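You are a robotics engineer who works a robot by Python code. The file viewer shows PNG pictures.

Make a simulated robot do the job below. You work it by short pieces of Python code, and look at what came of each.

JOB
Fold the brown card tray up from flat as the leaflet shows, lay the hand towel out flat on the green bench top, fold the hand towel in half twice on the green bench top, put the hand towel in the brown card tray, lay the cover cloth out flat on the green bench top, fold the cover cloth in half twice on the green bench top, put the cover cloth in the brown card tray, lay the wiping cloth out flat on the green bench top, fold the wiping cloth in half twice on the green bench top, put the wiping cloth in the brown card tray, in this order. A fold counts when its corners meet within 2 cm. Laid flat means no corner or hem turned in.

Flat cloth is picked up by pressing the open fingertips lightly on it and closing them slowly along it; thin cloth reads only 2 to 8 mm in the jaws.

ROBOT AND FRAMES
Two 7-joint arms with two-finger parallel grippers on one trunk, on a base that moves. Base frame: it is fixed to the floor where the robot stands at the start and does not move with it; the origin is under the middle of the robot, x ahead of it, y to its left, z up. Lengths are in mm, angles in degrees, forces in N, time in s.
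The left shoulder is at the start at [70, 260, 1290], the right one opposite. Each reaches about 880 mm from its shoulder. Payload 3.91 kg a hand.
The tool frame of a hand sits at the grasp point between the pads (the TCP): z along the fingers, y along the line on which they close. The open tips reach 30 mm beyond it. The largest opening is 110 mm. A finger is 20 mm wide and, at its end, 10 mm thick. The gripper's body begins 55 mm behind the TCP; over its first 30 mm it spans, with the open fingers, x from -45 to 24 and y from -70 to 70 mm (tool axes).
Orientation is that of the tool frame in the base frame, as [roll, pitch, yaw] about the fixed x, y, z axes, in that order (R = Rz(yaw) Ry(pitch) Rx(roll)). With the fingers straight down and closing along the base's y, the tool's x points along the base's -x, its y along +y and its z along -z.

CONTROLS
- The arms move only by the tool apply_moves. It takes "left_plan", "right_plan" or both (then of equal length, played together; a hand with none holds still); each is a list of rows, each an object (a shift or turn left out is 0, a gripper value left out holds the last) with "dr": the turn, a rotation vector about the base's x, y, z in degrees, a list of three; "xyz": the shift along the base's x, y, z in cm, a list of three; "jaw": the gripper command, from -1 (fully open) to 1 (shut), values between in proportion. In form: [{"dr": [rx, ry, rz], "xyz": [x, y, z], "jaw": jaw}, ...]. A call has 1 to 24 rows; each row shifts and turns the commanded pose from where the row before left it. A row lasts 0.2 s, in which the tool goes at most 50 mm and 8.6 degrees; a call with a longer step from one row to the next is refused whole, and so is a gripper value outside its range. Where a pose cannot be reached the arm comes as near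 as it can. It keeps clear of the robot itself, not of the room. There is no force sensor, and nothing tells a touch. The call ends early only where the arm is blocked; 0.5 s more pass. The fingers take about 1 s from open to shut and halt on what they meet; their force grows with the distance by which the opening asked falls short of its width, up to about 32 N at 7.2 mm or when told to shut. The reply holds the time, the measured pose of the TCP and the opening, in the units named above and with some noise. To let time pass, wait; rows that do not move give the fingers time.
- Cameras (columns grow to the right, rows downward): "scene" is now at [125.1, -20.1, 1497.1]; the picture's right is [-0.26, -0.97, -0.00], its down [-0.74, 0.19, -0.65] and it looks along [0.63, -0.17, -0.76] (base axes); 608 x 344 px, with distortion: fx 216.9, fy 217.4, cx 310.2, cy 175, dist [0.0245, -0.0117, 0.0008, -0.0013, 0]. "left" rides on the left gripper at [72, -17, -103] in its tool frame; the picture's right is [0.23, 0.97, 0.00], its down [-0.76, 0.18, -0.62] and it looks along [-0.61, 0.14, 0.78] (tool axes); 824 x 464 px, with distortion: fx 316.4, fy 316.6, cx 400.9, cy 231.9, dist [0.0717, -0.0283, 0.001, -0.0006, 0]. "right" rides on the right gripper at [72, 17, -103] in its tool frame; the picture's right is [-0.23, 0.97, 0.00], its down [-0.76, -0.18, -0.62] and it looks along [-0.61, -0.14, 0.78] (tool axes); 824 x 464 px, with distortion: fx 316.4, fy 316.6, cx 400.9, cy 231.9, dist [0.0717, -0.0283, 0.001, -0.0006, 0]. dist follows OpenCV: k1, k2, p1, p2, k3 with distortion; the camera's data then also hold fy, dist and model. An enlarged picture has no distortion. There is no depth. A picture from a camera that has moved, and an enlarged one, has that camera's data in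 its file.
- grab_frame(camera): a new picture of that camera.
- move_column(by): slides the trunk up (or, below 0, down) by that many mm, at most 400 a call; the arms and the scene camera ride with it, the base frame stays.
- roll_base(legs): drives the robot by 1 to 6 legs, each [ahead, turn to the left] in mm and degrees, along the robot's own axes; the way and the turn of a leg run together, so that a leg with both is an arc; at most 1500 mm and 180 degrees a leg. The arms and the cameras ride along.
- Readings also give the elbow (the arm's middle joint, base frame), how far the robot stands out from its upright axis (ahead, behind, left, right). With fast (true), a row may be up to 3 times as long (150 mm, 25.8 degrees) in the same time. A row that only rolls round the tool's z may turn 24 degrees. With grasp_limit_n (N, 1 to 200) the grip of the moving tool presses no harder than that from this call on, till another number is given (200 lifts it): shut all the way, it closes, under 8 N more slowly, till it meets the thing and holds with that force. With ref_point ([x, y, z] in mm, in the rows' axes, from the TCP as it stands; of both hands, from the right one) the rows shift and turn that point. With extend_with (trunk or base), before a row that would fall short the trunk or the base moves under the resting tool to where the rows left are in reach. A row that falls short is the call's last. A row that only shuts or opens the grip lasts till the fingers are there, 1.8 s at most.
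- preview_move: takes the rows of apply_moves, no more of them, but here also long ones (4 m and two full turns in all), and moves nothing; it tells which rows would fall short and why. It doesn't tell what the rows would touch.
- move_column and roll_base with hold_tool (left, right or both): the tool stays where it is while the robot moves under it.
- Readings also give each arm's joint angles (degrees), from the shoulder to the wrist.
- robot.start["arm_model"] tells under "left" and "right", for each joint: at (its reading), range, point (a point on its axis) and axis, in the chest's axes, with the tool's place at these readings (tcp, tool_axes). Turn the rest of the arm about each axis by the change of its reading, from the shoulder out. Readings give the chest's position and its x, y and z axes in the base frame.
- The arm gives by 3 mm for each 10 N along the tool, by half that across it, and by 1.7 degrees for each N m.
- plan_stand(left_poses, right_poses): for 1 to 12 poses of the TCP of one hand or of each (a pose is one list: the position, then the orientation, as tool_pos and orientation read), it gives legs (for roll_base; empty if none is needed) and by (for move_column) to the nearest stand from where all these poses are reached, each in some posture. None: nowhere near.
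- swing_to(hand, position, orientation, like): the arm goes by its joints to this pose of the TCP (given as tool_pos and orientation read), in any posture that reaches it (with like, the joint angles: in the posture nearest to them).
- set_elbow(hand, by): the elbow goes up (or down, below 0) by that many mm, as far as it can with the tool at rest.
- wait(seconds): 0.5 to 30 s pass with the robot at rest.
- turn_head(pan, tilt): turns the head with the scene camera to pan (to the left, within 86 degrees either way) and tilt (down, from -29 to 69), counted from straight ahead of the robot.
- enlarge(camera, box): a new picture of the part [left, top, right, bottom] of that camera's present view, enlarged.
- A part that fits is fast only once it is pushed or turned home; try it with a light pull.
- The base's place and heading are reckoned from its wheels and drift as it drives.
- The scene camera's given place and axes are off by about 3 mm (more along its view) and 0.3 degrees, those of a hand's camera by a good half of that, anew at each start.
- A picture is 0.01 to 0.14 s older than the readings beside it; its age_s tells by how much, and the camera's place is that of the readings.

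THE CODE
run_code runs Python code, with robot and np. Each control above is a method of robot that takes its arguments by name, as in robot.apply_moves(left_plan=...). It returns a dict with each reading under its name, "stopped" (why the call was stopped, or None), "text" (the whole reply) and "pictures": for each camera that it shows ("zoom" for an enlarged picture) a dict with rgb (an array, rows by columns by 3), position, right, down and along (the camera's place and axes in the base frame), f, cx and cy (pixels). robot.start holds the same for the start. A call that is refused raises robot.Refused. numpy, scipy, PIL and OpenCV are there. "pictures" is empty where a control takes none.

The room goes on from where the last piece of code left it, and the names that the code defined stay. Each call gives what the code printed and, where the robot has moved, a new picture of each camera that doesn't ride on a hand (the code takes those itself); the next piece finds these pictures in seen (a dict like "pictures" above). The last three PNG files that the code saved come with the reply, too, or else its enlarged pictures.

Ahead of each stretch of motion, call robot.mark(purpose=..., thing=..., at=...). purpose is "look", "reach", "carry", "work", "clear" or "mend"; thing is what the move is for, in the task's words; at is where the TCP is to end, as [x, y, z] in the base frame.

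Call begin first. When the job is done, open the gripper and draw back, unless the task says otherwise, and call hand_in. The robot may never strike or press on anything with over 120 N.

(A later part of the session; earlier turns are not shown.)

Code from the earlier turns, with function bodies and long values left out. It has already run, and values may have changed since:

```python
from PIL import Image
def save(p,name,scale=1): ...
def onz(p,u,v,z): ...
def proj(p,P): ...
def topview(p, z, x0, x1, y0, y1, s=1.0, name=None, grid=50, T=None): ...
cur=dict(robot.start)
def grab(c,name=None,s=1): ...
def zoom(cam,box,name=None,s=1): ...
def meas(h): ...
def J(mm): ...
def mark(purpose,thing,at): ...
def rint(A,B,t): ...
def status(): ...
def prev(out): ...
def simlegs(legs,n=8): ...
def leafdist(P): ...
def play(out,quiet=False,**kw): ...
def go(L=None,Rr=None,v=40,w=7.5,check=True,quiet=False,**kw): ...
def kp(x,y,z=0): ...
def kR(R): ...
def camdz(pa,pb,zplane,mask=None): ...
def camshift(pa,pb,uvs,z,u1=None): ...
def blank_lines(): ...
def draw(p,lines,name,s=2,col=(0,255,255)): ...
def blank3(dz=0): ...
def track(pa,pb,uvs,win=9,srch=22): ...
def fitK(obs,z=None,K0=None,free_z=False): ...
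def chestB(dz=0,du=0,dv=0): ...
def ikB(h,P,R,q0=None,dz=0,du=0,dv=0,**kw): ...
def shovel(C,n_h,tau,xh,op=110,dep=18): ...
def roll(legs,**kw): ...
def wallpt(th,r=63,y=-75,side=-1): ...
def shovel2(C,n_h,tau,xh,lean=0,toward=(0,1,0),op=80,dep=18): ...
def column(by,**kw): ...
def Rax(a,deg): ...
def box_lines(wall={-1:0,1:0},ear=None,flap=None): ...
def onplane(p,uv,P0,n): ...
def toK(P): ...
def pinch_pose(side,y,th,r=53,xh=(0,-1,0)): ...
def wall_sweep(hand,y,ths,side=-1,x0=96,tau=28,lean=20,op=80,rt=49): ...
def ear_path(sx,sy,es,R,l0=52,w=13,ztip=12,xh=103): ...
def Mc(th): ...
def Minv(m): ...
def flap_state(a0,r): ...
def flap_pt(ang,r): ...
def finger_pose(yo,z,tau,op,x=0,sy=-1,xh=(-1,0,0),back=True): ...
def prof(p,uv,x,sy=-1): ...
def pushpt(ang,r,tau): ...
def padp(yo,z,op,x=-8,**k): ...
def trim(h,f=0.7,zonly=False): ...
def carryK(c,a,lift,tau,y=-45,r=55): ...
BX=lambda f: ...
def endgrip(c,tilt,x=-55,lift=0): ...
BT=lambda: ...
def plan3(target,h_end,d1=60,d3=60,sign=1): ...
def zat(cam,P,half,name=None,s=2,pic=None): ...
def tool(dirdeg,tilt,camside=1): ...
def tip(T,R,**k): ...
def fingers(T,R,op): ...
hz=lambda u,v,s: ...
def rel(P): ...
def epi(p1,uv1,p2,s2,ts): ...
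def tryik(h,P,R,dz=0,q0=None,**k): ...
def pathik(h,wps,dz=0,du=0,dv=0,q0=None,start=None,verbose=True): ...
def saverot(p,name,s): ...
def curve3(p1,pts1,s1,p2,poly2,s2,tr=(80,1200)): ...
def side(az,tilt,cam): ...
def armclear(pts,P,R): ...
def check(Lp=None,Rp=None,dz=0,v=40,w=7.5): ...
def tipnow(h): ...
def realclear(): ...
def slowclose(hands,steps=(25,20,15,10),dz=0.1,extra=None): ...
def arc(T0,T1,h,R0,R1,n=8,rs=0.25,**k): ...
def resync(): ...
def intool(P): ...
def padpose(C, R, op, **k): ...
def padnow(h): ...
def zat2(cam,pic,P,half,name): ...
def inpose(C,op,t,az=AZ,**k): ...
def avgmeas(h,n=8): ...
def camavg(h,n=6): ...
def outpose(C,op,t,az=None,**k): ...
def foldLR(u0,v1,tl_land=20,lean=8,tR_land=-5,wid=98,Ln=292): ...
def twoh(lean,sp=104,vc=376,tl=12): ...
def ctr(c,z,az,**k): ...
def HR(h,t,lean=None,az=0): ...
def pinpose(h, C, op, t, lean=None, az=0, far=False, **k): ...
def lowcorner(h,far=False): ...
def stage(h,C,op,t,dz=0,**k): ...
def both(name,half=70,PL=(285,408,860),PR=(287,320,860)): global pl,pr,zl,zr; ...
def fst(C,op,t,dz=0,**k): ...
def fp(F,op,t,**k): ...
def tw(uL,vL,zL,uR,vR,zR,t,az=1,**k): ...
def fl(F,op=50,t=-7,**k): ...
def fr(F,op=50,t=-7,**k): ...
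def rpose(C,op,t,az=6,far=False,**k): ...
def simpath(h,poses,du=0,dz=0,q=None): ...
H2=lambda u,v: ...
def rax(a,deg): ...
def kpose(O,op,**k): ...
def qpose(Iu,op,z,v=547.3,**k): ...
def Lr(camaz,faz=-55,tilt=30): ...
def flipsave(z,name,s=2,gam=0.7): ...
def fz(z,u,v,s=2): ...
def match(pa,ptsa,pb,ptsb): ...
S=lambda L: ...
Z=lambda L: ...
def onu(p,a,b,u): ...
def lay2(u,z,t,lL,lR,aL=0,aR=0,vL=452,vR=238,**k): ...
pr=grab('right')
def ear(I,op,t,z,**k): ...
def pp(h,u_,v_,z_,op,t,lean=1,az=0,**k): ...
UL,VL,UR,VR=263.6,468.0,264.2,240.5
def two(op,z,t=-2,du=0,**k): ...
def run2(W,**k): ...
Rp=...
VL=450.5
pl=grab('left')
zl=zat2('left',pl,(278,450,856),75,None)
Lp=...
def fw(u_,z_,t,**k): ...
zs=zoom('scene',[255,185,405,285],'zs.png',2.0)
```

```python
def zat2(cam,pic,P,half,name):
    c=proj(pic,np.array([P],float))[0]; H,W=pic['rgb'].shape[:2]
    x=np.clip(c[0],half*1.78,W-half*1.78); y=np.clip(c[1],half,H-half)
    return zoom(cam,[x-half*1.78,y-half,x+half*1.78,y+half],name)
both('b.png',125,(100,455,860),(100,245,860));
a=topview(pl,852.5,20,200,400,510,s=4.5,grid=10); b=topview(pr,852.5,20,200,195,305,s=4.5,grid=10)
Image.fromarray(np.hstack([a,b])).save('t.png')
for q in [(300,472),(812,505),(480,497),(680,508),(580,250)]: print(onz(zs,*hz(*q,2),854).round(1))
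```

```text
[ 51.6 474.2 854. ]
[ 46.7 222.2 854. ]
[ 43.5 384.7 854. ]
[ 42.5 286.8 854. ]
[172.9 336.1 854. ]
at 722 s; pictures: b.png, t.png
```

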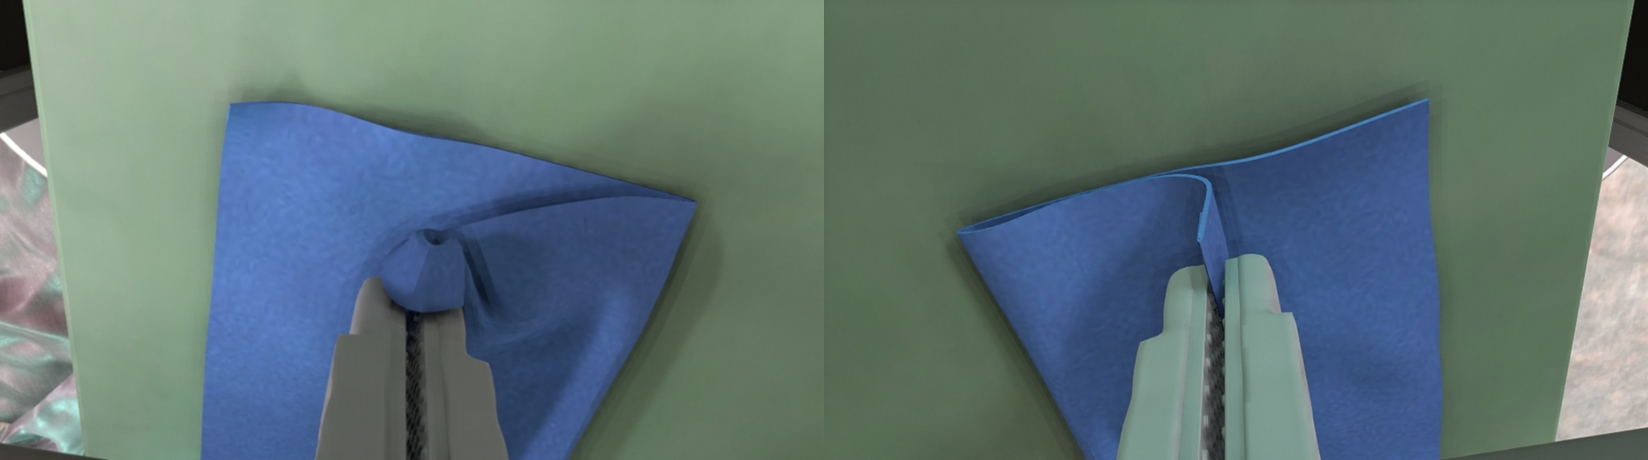

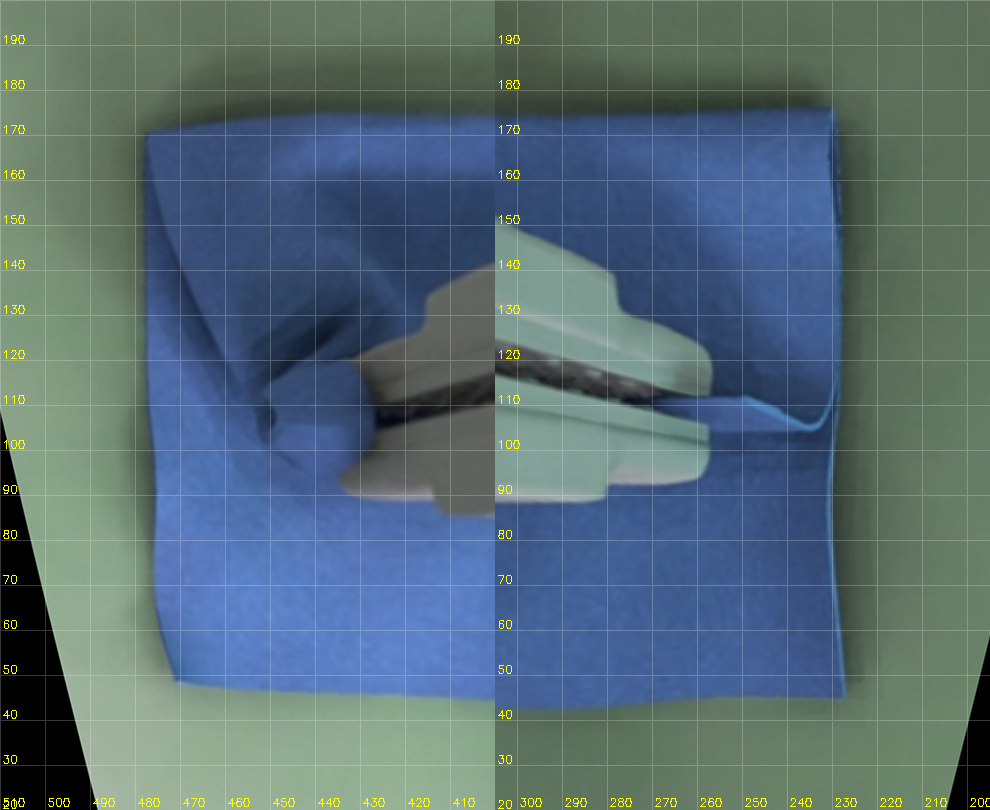

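```python
def fw2(uL_,uR_,z_,t,**k): return pp('left',uL_,VL+1.5,z_,3,t,lean=.5,j=1,**k),pp('right',uR_,VR-0.5,z_,3,t,lean=.5,j=1,**k)
def fo(uL_,uR_,z_,op,t=-7,**k): return pp('left',uL_,VL+1.5,z_,op,t,lean=.5,far=True,**k),pp('right',uR_,VR-0.5,z_,op,t,lean=.5,far=True,**k)
W=[fw2(92,91,868,-6),fw2(82.3,81,858,-7,n=2)]+[fo(85.3,84,858,o) for o in (10,20,30,40)]+[fo(85.3,84,858,50,n=2)]
run2(W)
both('b.png',110,(70,455,856),(70,245,856));
ps=grab('scene'); zs=zoom('scene',[255,185,405,285],'zs.png',2.0)
```

```text
left at [ 61.  443.  890.6] err [-3.1 -0.3 -0.3] ang 0.2 open 50.1 q [64, 4, -116, 96, -64, -22, 89] elb [ 144.  657. 1248.]
right at [ 61.7 249.3 890.9] err [-1.1  0.6 -0. ] ang 0.2 open 50.1 q [66, 17, -122, 106, -58, -26, 89] elb [ 169.   49. 1268.]
at 724 s; pictures: scene, b.png, zs.png
```

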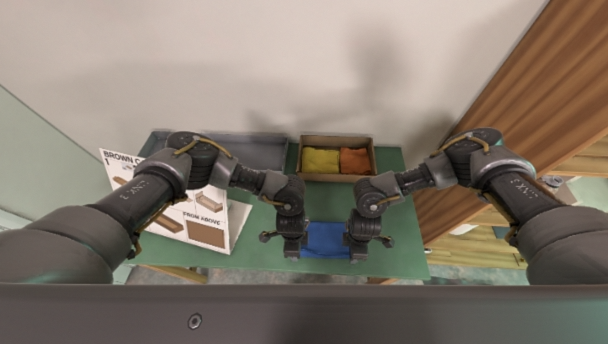

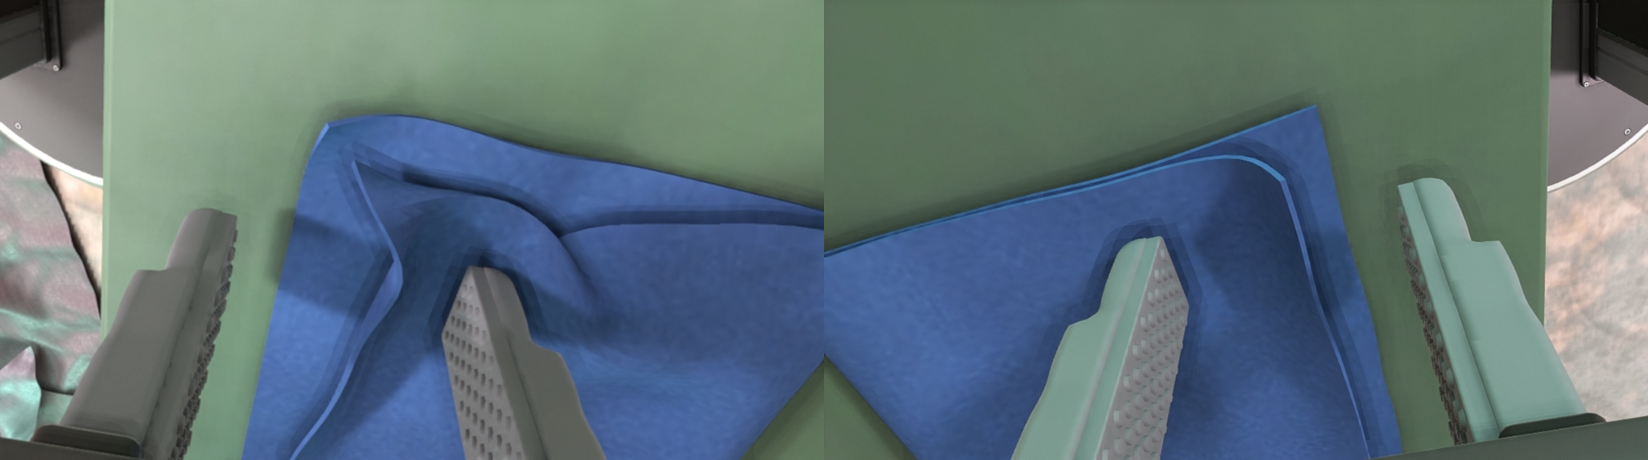

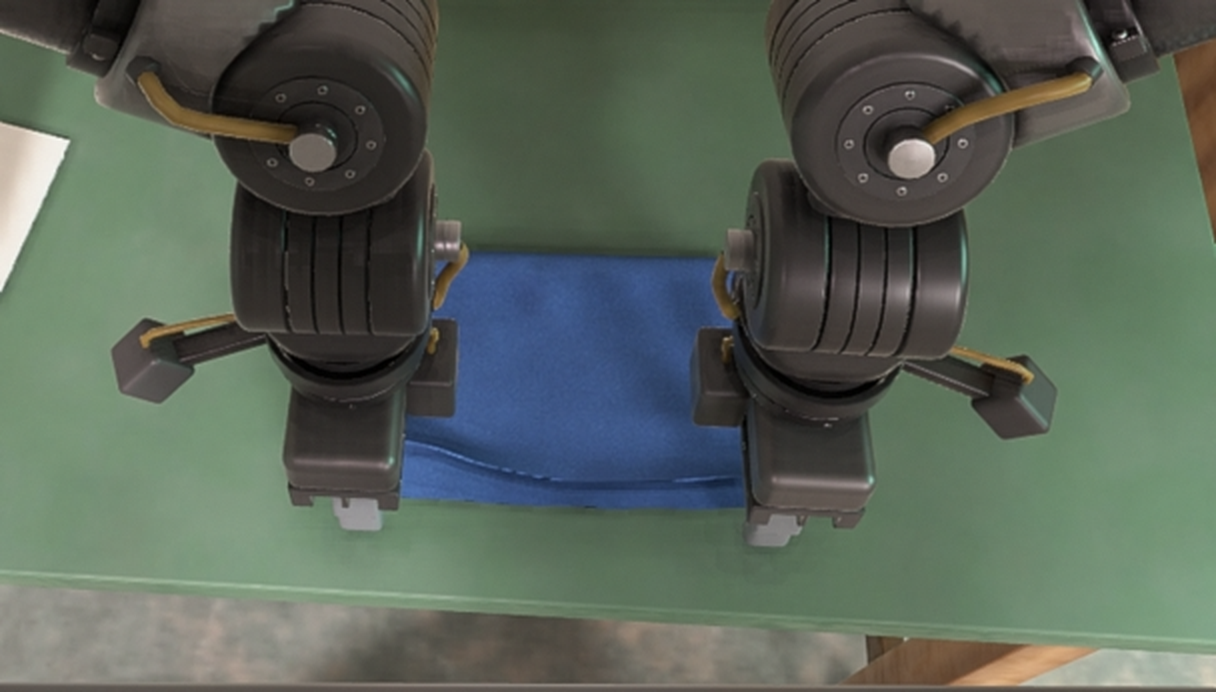

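```python
W=[fo(76,75,859,50),fo(66,65,859,50),fo(57,55,858,50,t=-5),fo(55,53,853.6,50,t=-4,n=2),(dict(n=4),dict(n=4))]
run2(W)
both('b.png',110,(70,455,856),(70,245,856));
```

```text
left at [ 30.2 444.1 885. ] err [-1.9  0.9 -0.3] ang 0.2 open 50.1 q [61, 4, -118, 101, -65, -30, 95] elb [ 133.  651. 1234.]
right at [ 30.5 248.6 885.3] err [ 0.3 -0.1 -0. ] ang 0.2 open 50.7 q [63, 16, -123, 111, -58, -35, 94] elb [ 157.   54. 1247.]
at 726 s; pictures: scene, b.png
```

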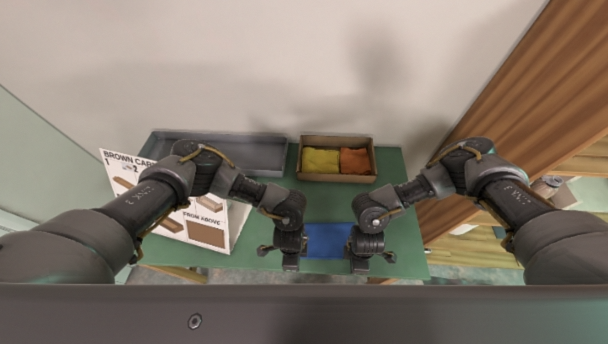

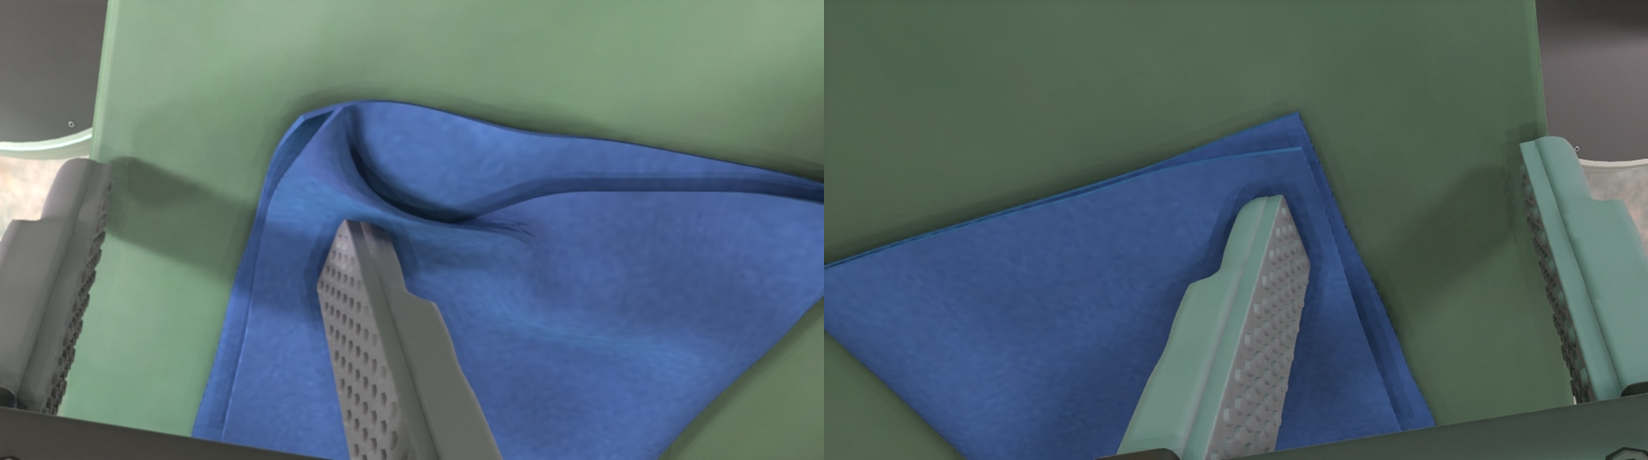

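```python
mark('clear','wiping cloth',(70,250,930))
go([dict(d=[0,0,12]),dict(d=[35,0,35])],[dict(d=[0,0,12]),dict(d=[35,0,35])])
both('b.png',100,(80,460,856),(80,240,856));
save(zl,'zl.png',1.6)
ps=grab('scene'); zs=zoom('scene',[255,185,405,285],'zs.png',2.0)
```

```text
left at [ 65.3 441.3 932.6] err [-1.9 -2.   0.3] ang 0.4 open 50.1 q [67, 4, -114, 104, -70, -24, 97] elb [ 159.  656. 1275.]
right at [ 65.9 249.5 931.9] err [ 0.8  0.7 -0.4] ang 0.3 open 50.0 q [70, 17, -121, 115, -62, -28, 97] elb [ 178.   50. 1290.]
at 727 s; pictures: scene, b.png, zl.png, zs.png
```

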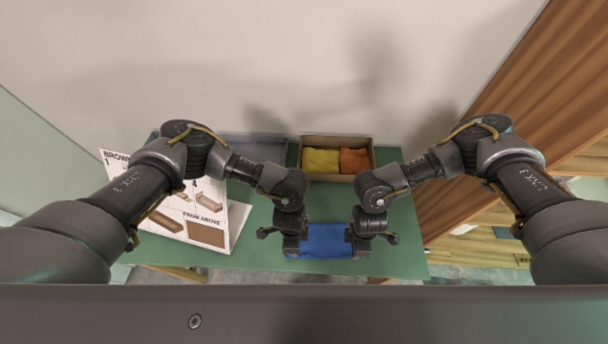

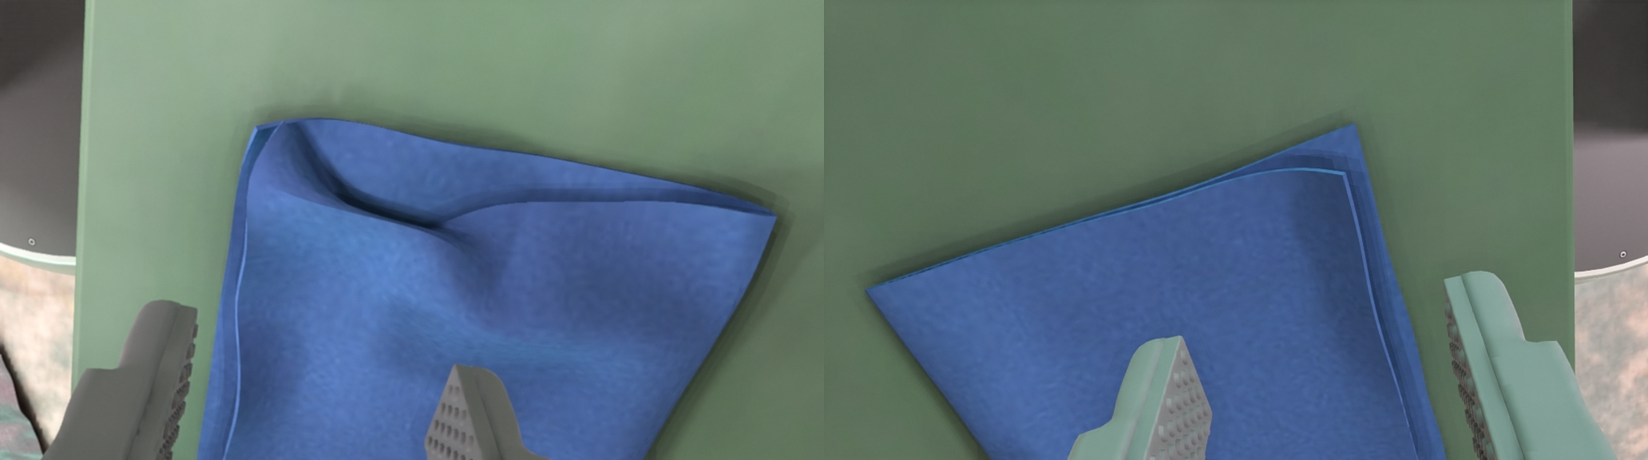

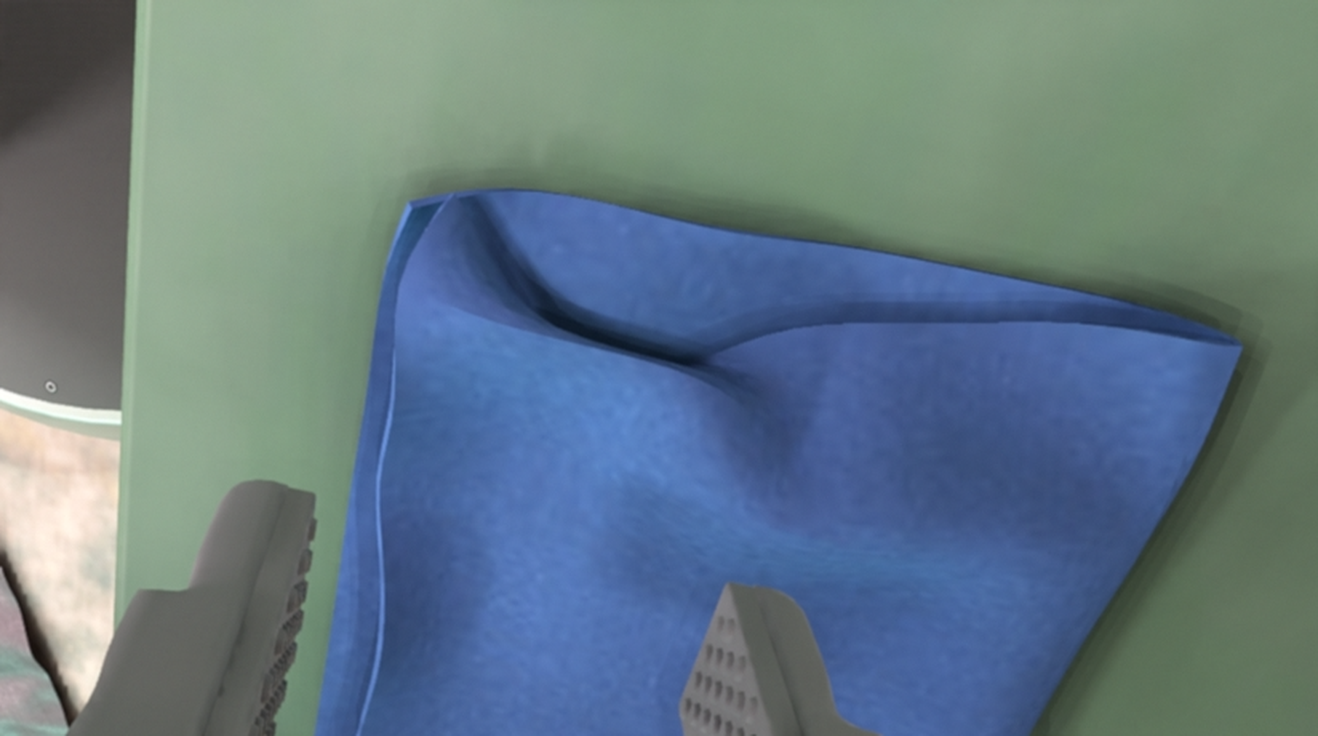

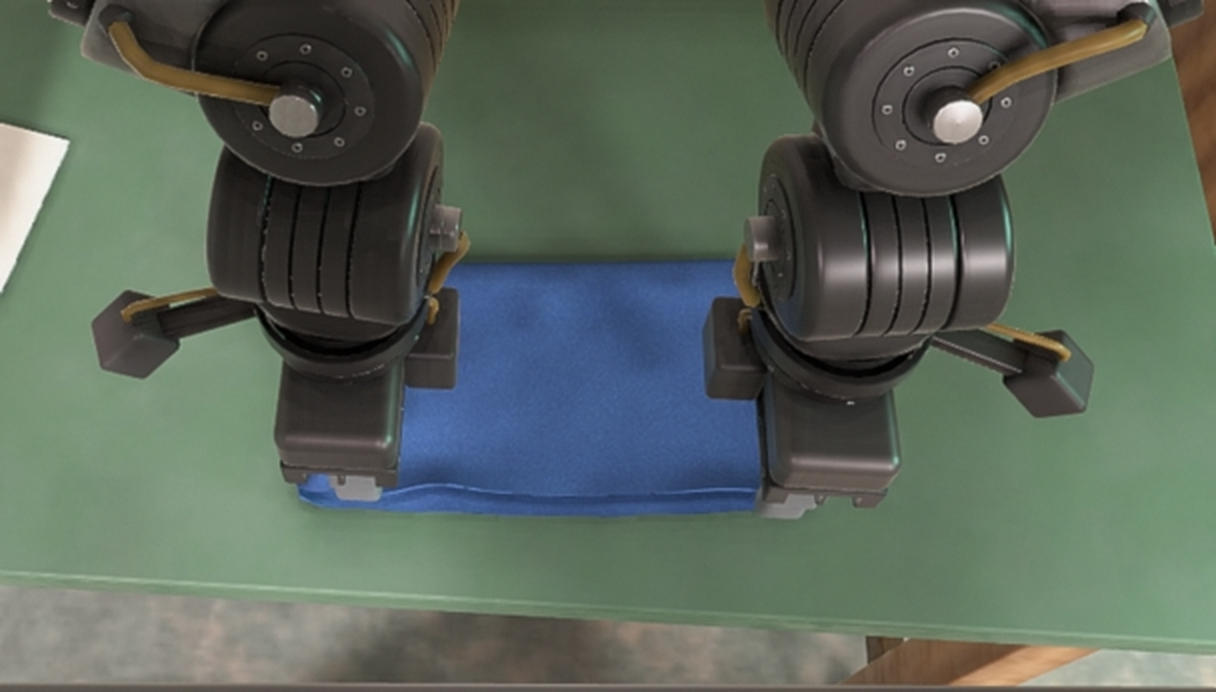

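```python
a=topview(pl,854.5,20,200,380,510,s=4.5,grid=10); b=topview(pr,854.5,20,200,195,305,s=4.5,grid=10)
Image.fromarray(np.hstack([a,b])).save('t.png'); print(pl['position'])
def vp(v_,u_,z_,op,t=0,**k):
    # closing along v; (u_,v_): centre of the inner (right) finger's pad; t>0: outer finger higher
    R=side(90,t,-1); yh=R[:,1]*np.sign(R[1,1]); k.setdefault('j',J(op))
    return tip(np.array([u_,v_,z_])+yh*op/2,R,**k)
Lp=[vp(398,78,885,38,w=8.4),vp(398,78,853,38)]
check(Lp,None)
```

```text
[  56.9  514.9 1037.2]
left rows 12 err 0 margin 15 leaf 79 shelf 554 bodyz 938 q [62, 0, -116, 93, -65, -29, 0] elb [ 138.  627. 1241.]
every row is in reach
at 727 s; pictures: scene, t.png
```

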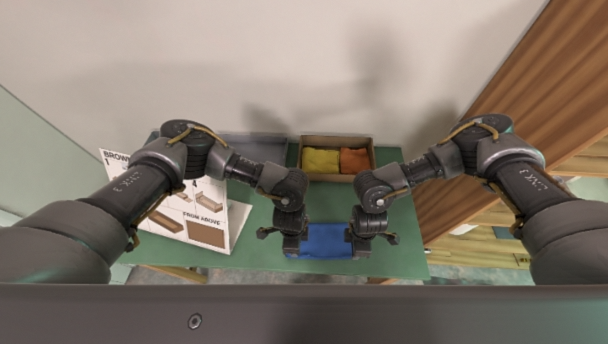

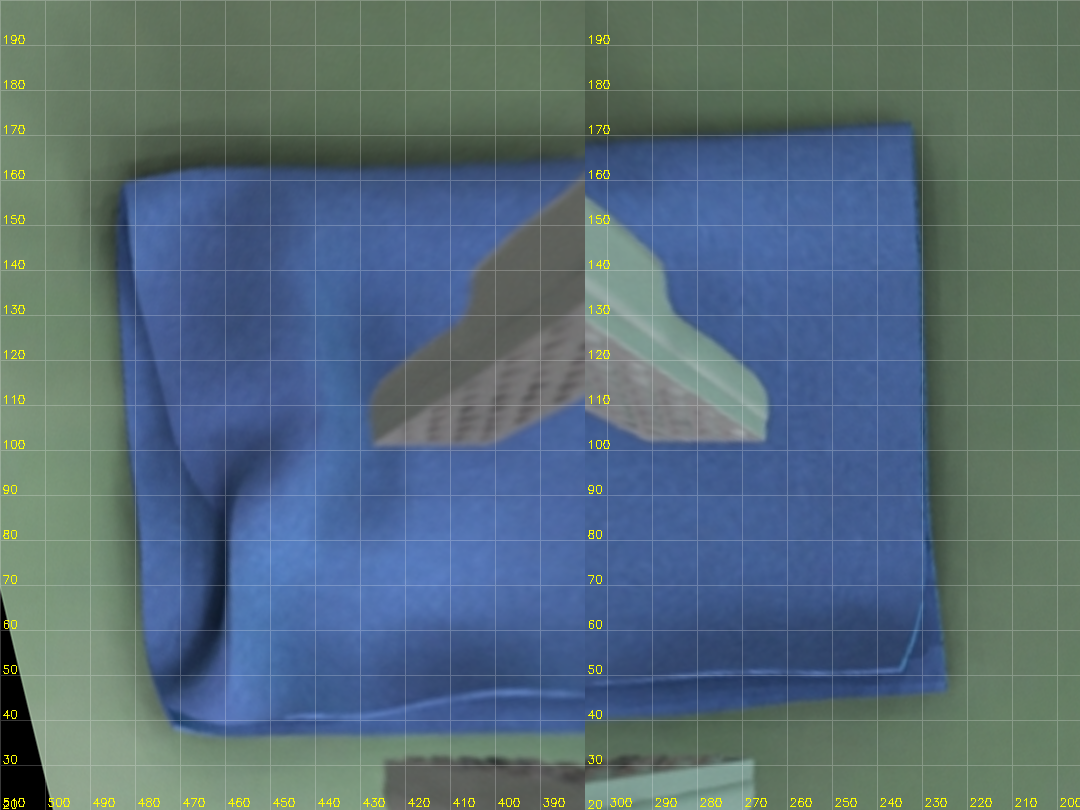

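```python
def vo(v_,u_,z_,op,t=0,**k):
    # (u_,v_): centre of the outer (left) finger's pad
    R=side(90,t,-1); yh=R[:,1]*np.sign(R[1,1]); k.setdefault('j',J(op))
    return tip(np.array([u_,v_,z_])-yh*op/2,R,**k)
mark('mend','wiping cloth',(73,454,882))
Lp=[vo(469,74,885,32,-3,w=8.4)]
check(Lp+[vo(469,74,850,32,-3),vo(469,74,850,54,-2)],None)
go(Lp,None); realclear()
pl=grab('left'); zl=zat2('left',pl,(72,455,858),85,None); 
p,R=meas('left'); Tt=p+R[:,2]*30; Tt[2]=853
draw(zl,fingers(Tt,R,32),'zl.png',1.6)
```

```text
left rows 13 err 0 margin 16 leaf 61 shelf 582 bodyz 932 q [59, 7, -113, 97, -65, -33, -4] elb [ 129.  670. 1227.]
every row is in reach
left at [ 72.5 453.9 914.8] err [-1.5 -0.7 -1. ] ang 0.4 open 31.9 q [72, 4, -126, 106, -56, -28, 6] elb [ 168.  654. 1295.]
right at [ 65.9 250.  932.2] err [ 0.7  1.3 -0.1] ang 0.2 open 50.0 q [70, 17, -121, 115, -62, -28, 97] elb [ 179.   46. 1288.]
left leaf/shelf/bodyz [102. 605. 966.]
right leaf/shelf/bodyz [344. 176. 982.]
at 730 s; pictures: scene, zl.png
```

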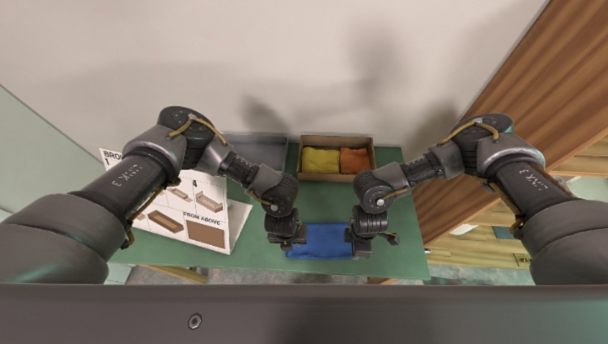

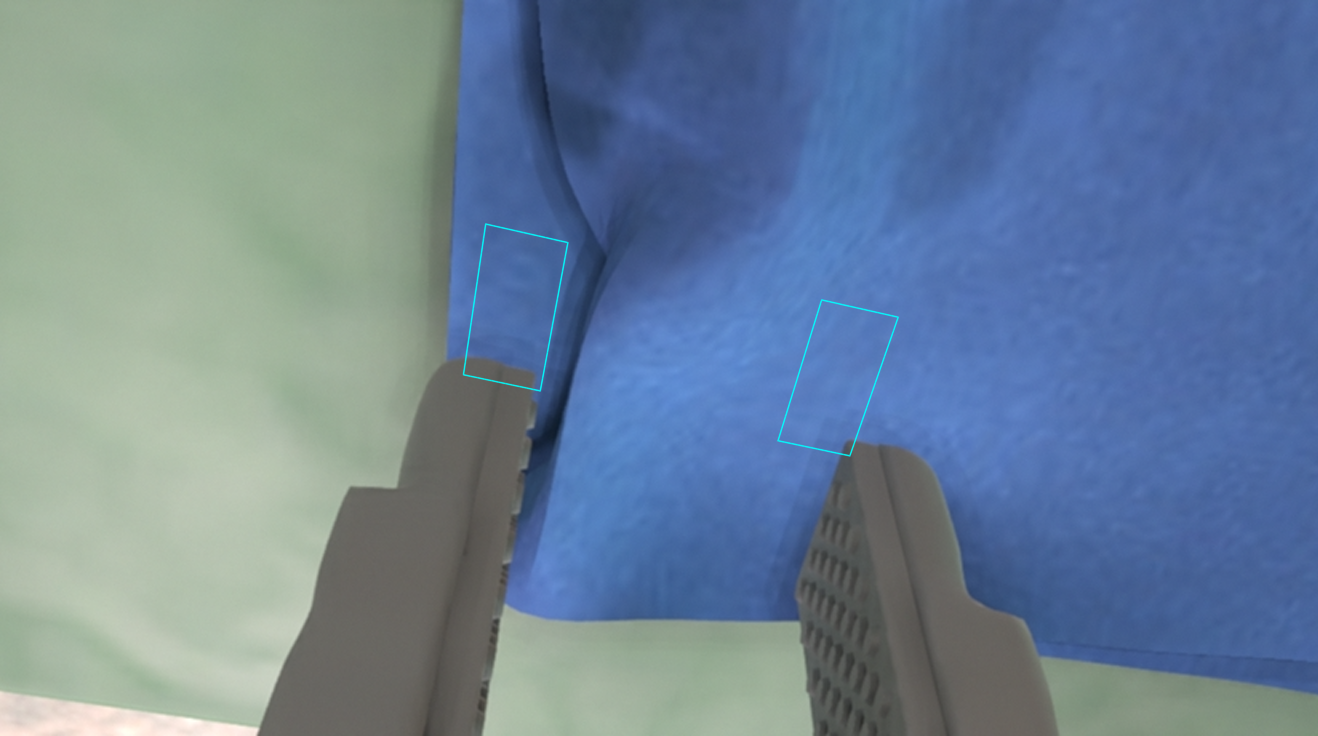

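```python
Lp=[vo(468.8,75,860,32,-3),vo(468.8,75,850.4,32,-3,n=2)]+[vo(468.8,75,850.4,o,-np.degrees(1.8/o)) for o in (37,42,47)]+[vo(468.8,75,850.4,51,-2,n=2)]
go(Lp,None,check=False)
pl=grab('left'); zl=zat2('left',pl,(72,448,858),95,None); save(zl,'zl.png',1.6)
```

```text
left at [ 75.4 445.1 883.3] err [0.4 0.7 2. ] ang 0.6 open 50.9 q [68, 2, -127, 99, -54, -27, 2] elb [ 157.  640. 1271.]
right at [ 65.6 249.7 932.1] err [ 0.5  1.  -0.2] ang 0.2 open 50.0 q [70, 17, -121, 115, -62, -28, 97] elb [ 179.   46. 1288.]
at 732 s; pictures: scene, zl.png
```

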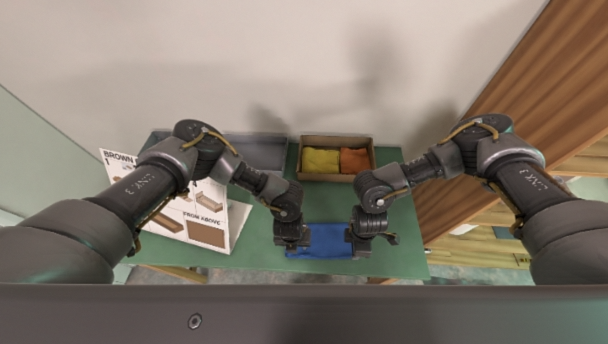

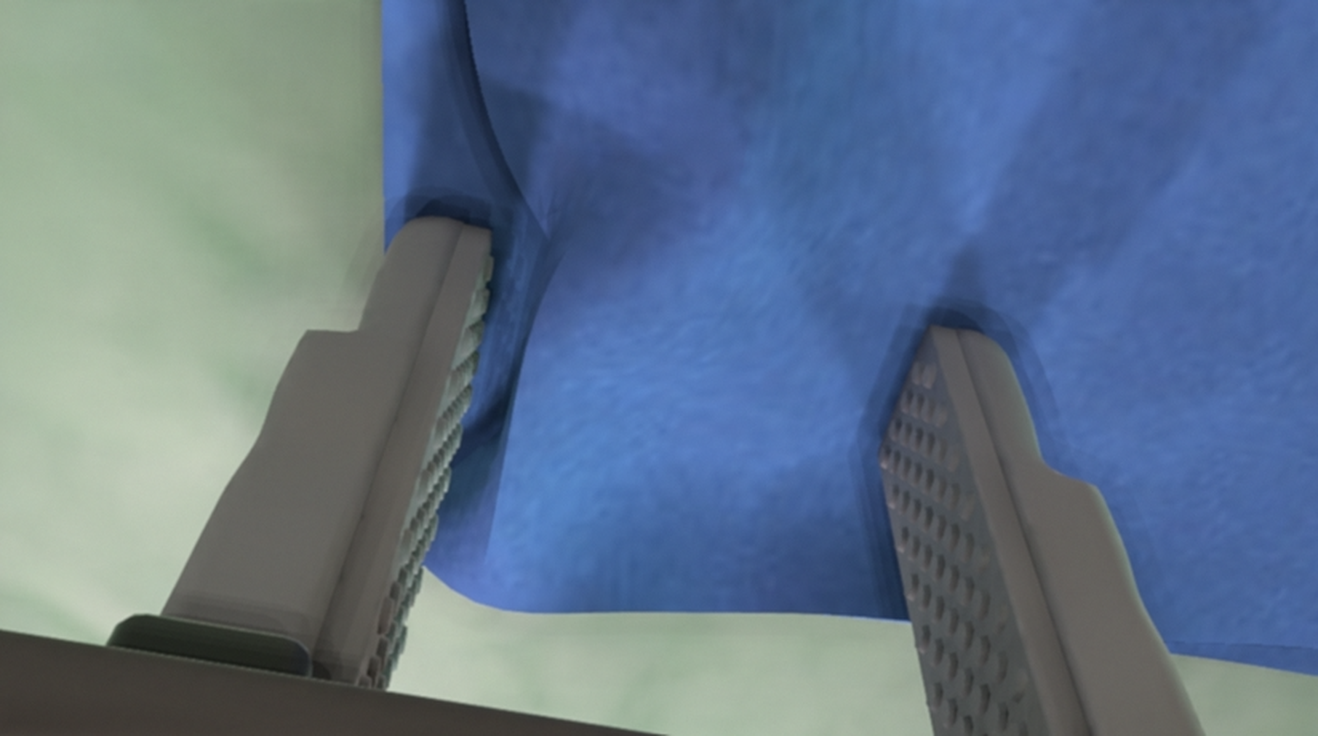

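```python
tt=lambda o,h=0.7:-np.degrees(h/o)
Lp=[vo(468.8,75,850.8,40,-3.5),vo(468.8,75,850.8,30,-4,n=2),vo(468.8,75,850.2,30,tt(30),n=2)]+[vo(468.8,75,850.2,o,tt(o)) for o in (35,40,45)]+[vo(468.8,75,850.2,48,tt(48),n=2)]
go(Lp,None,check=False)
pl=grab('left'); zl=zat2('left',pl,(72,448,858),95,None); save(zl,'zl.png',1.6)
ps=grab('scene'); zs=zoom('scene',[255,185,405,285],'zs.png',2.0)
p,R=meas('left'); print(R[:,1], p+R[:,2]*30)
```

```text
left at [ 74.1 447.1 881.8] err [-0.9  1.9  1.3] ang 0.2 open 48.0 q [68, 1, -127, 98, -56, -27, 3] elb [ 155.  635. 1271.]
right at [ 65.4 249.9 932.3] err [ 0.2  1.1 -0. ] ang 0.2 open 50.0 q [70, 17, -121, 115, -62, -28, 97] elb [ 179.   46. 1288.]
[-0. -1.  0.] [ 74.1 446.8 851.8]
at 734 s; pictures: scene, zl.png, zs.png
```

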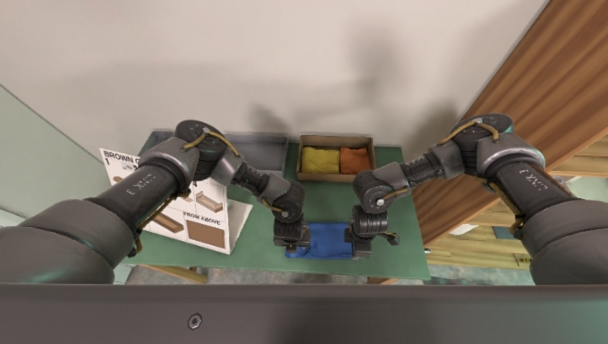

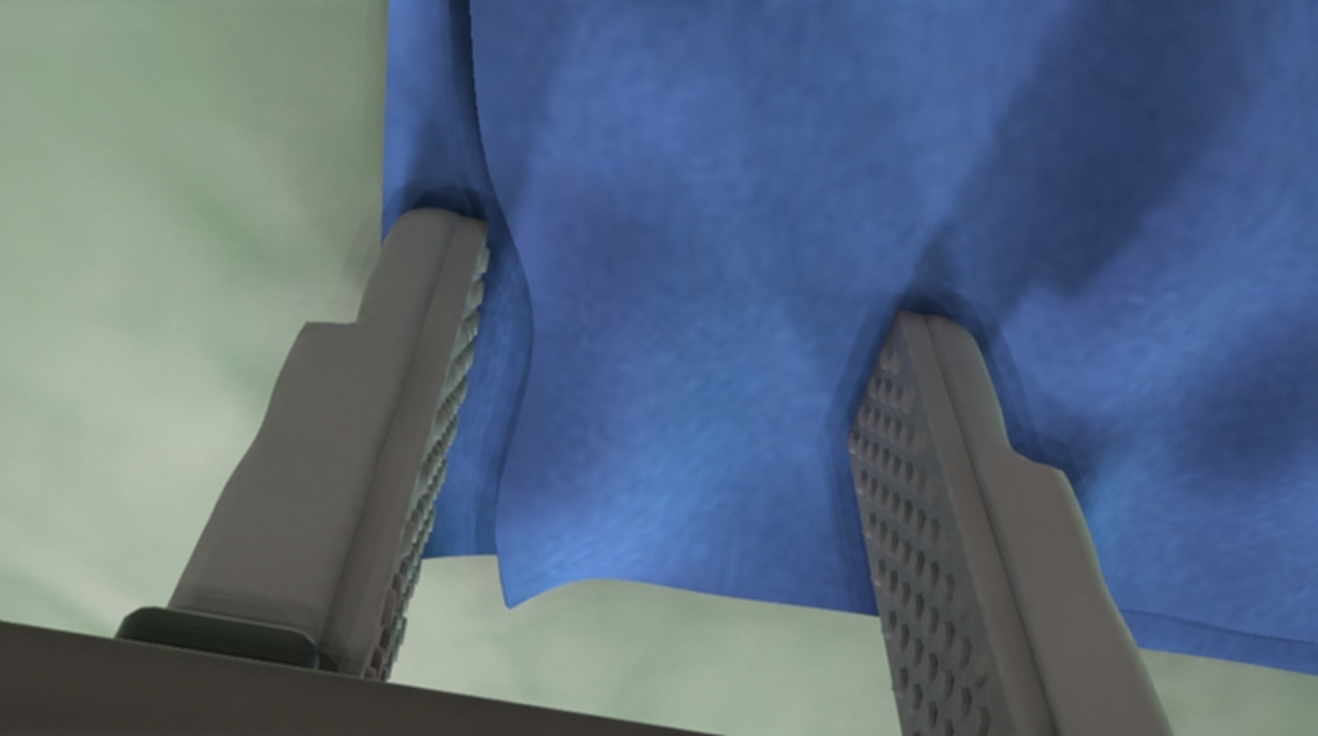

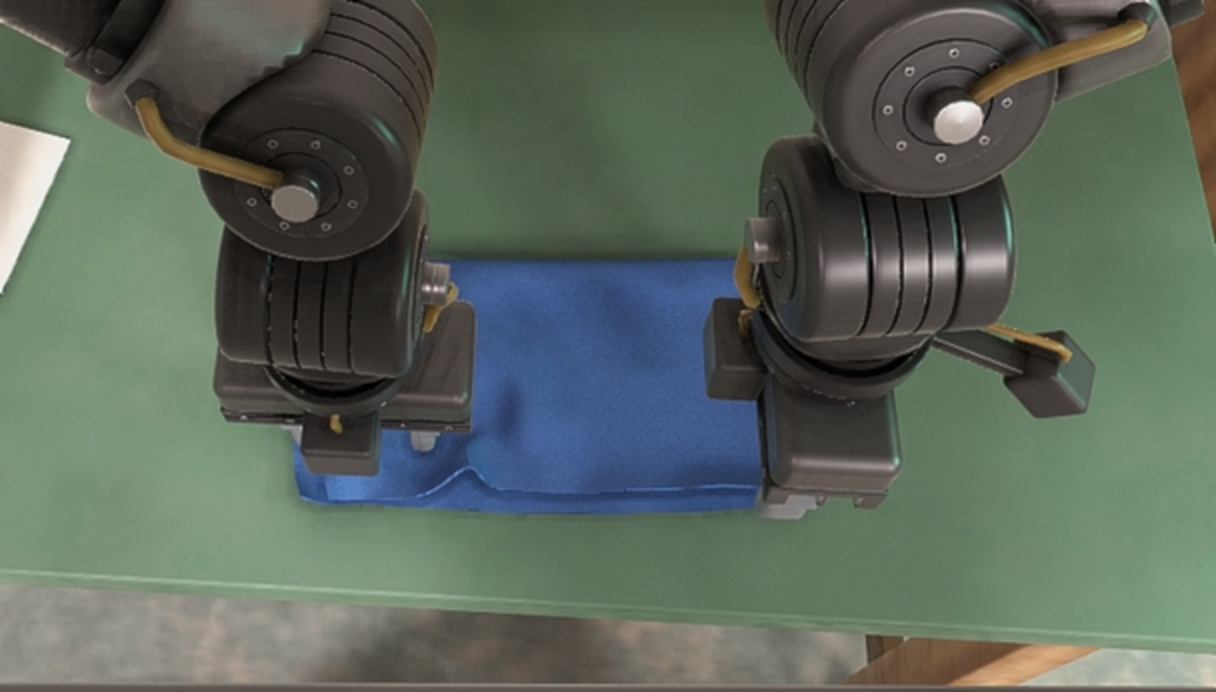

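```python
Lp=[vo(469.3,75,850.2,o,tt(o)) for o in (44,41)]+[vo(469.5,75,850.2,38,tt(38),n=2),dict(d=[0,0,0]),dict(d=[0,0,10]),dict(d=[10,-12,28])]
go(Lp,None,check=False)
pl=grab('left'); zl=zat2('left',pl,(82,448,858),105,None); save(zl,'zl.png',1.6)
ps=grab('scene'); zs=zoom('scene',[255,185,405,285],'zs.png',2.0)
a=topview(pl,854.5,20,200,340,510,s=4.5,grid=10,name='t.png')
```

```text
left at [ 84.8 439.6 918.3] err [-0.2  0.5 -0.2] ang 0.2 open 37.9 q [72, 1, -124, 102, -59, -25, 7] elb [ 162.  637. 1296.]
right at [ 65.8 249.  932. ] err [ 0.7  0.3 -0.3] ang 0.2 open 50.0 q [70, 17, -121, 115, -62, -28, 97] elb [ 179.   46. 1288.]
at 736 s; pictures: scene, zl.png, zs.png, t.png
```

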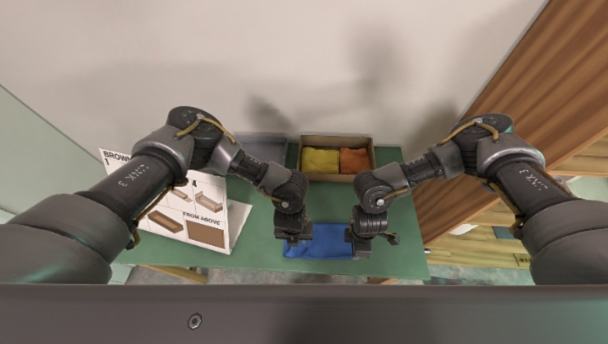

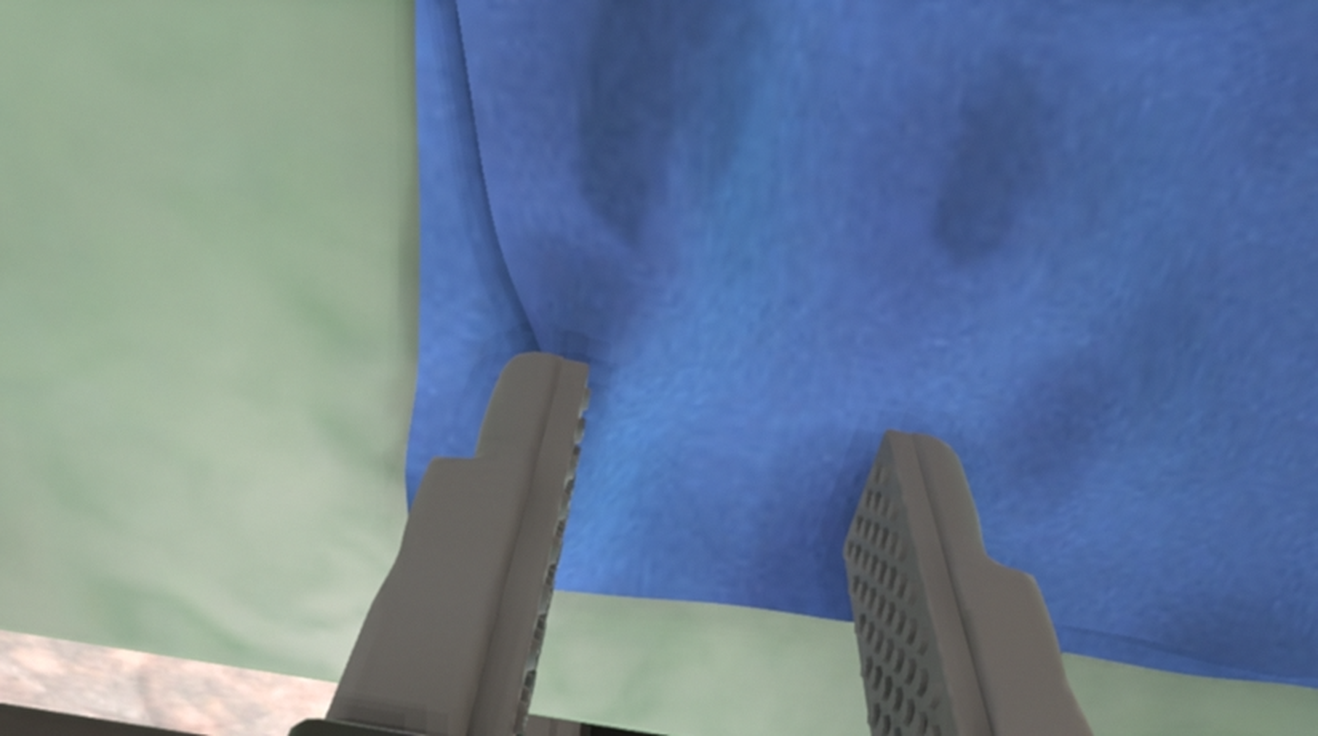

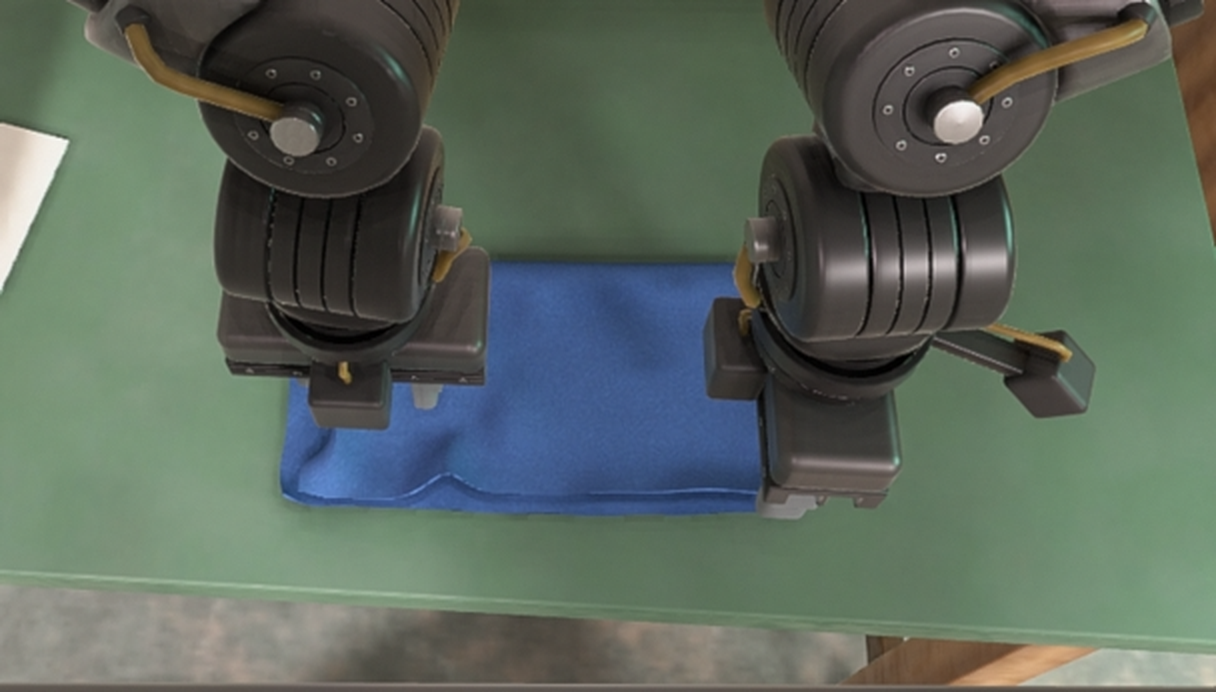

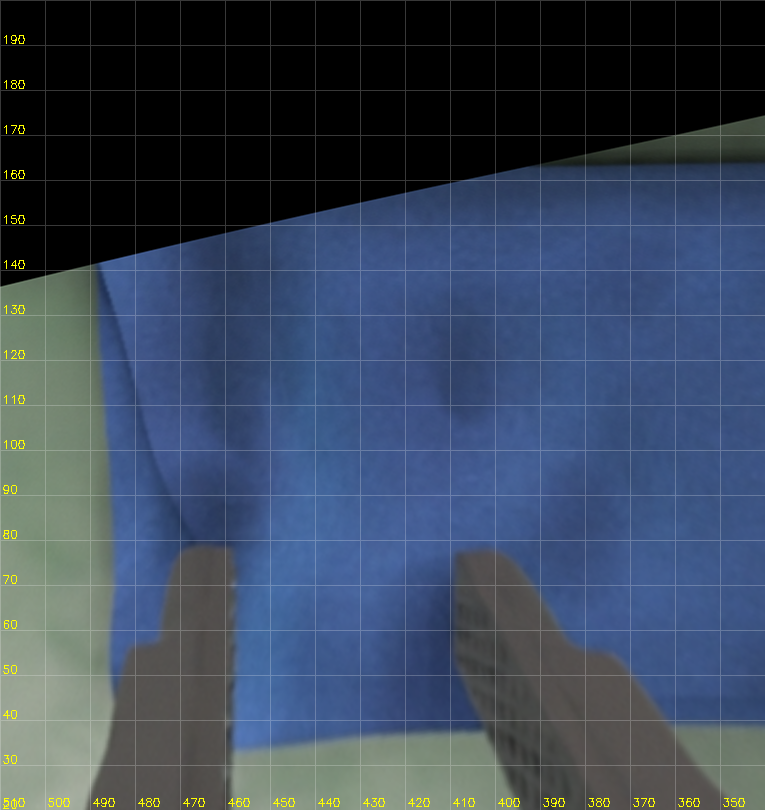

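```python
c=proj(ps,[(65,450,855)])[0]; zc=zoom('scene',[c[0]-26,c[1]-15,c[0]+26,c[1]+15],'zc.png',2.2)
a=topview(zc,856,20,110,380,510,s=8,grid=10,name='t.png')
pr=grab('right'); b=topview(pr,854.5,20,200,195,305,s=4,grid=10,name='t2.png')
```

```text
at 736 s; pictures: zc.png, t.png, t2.png
```

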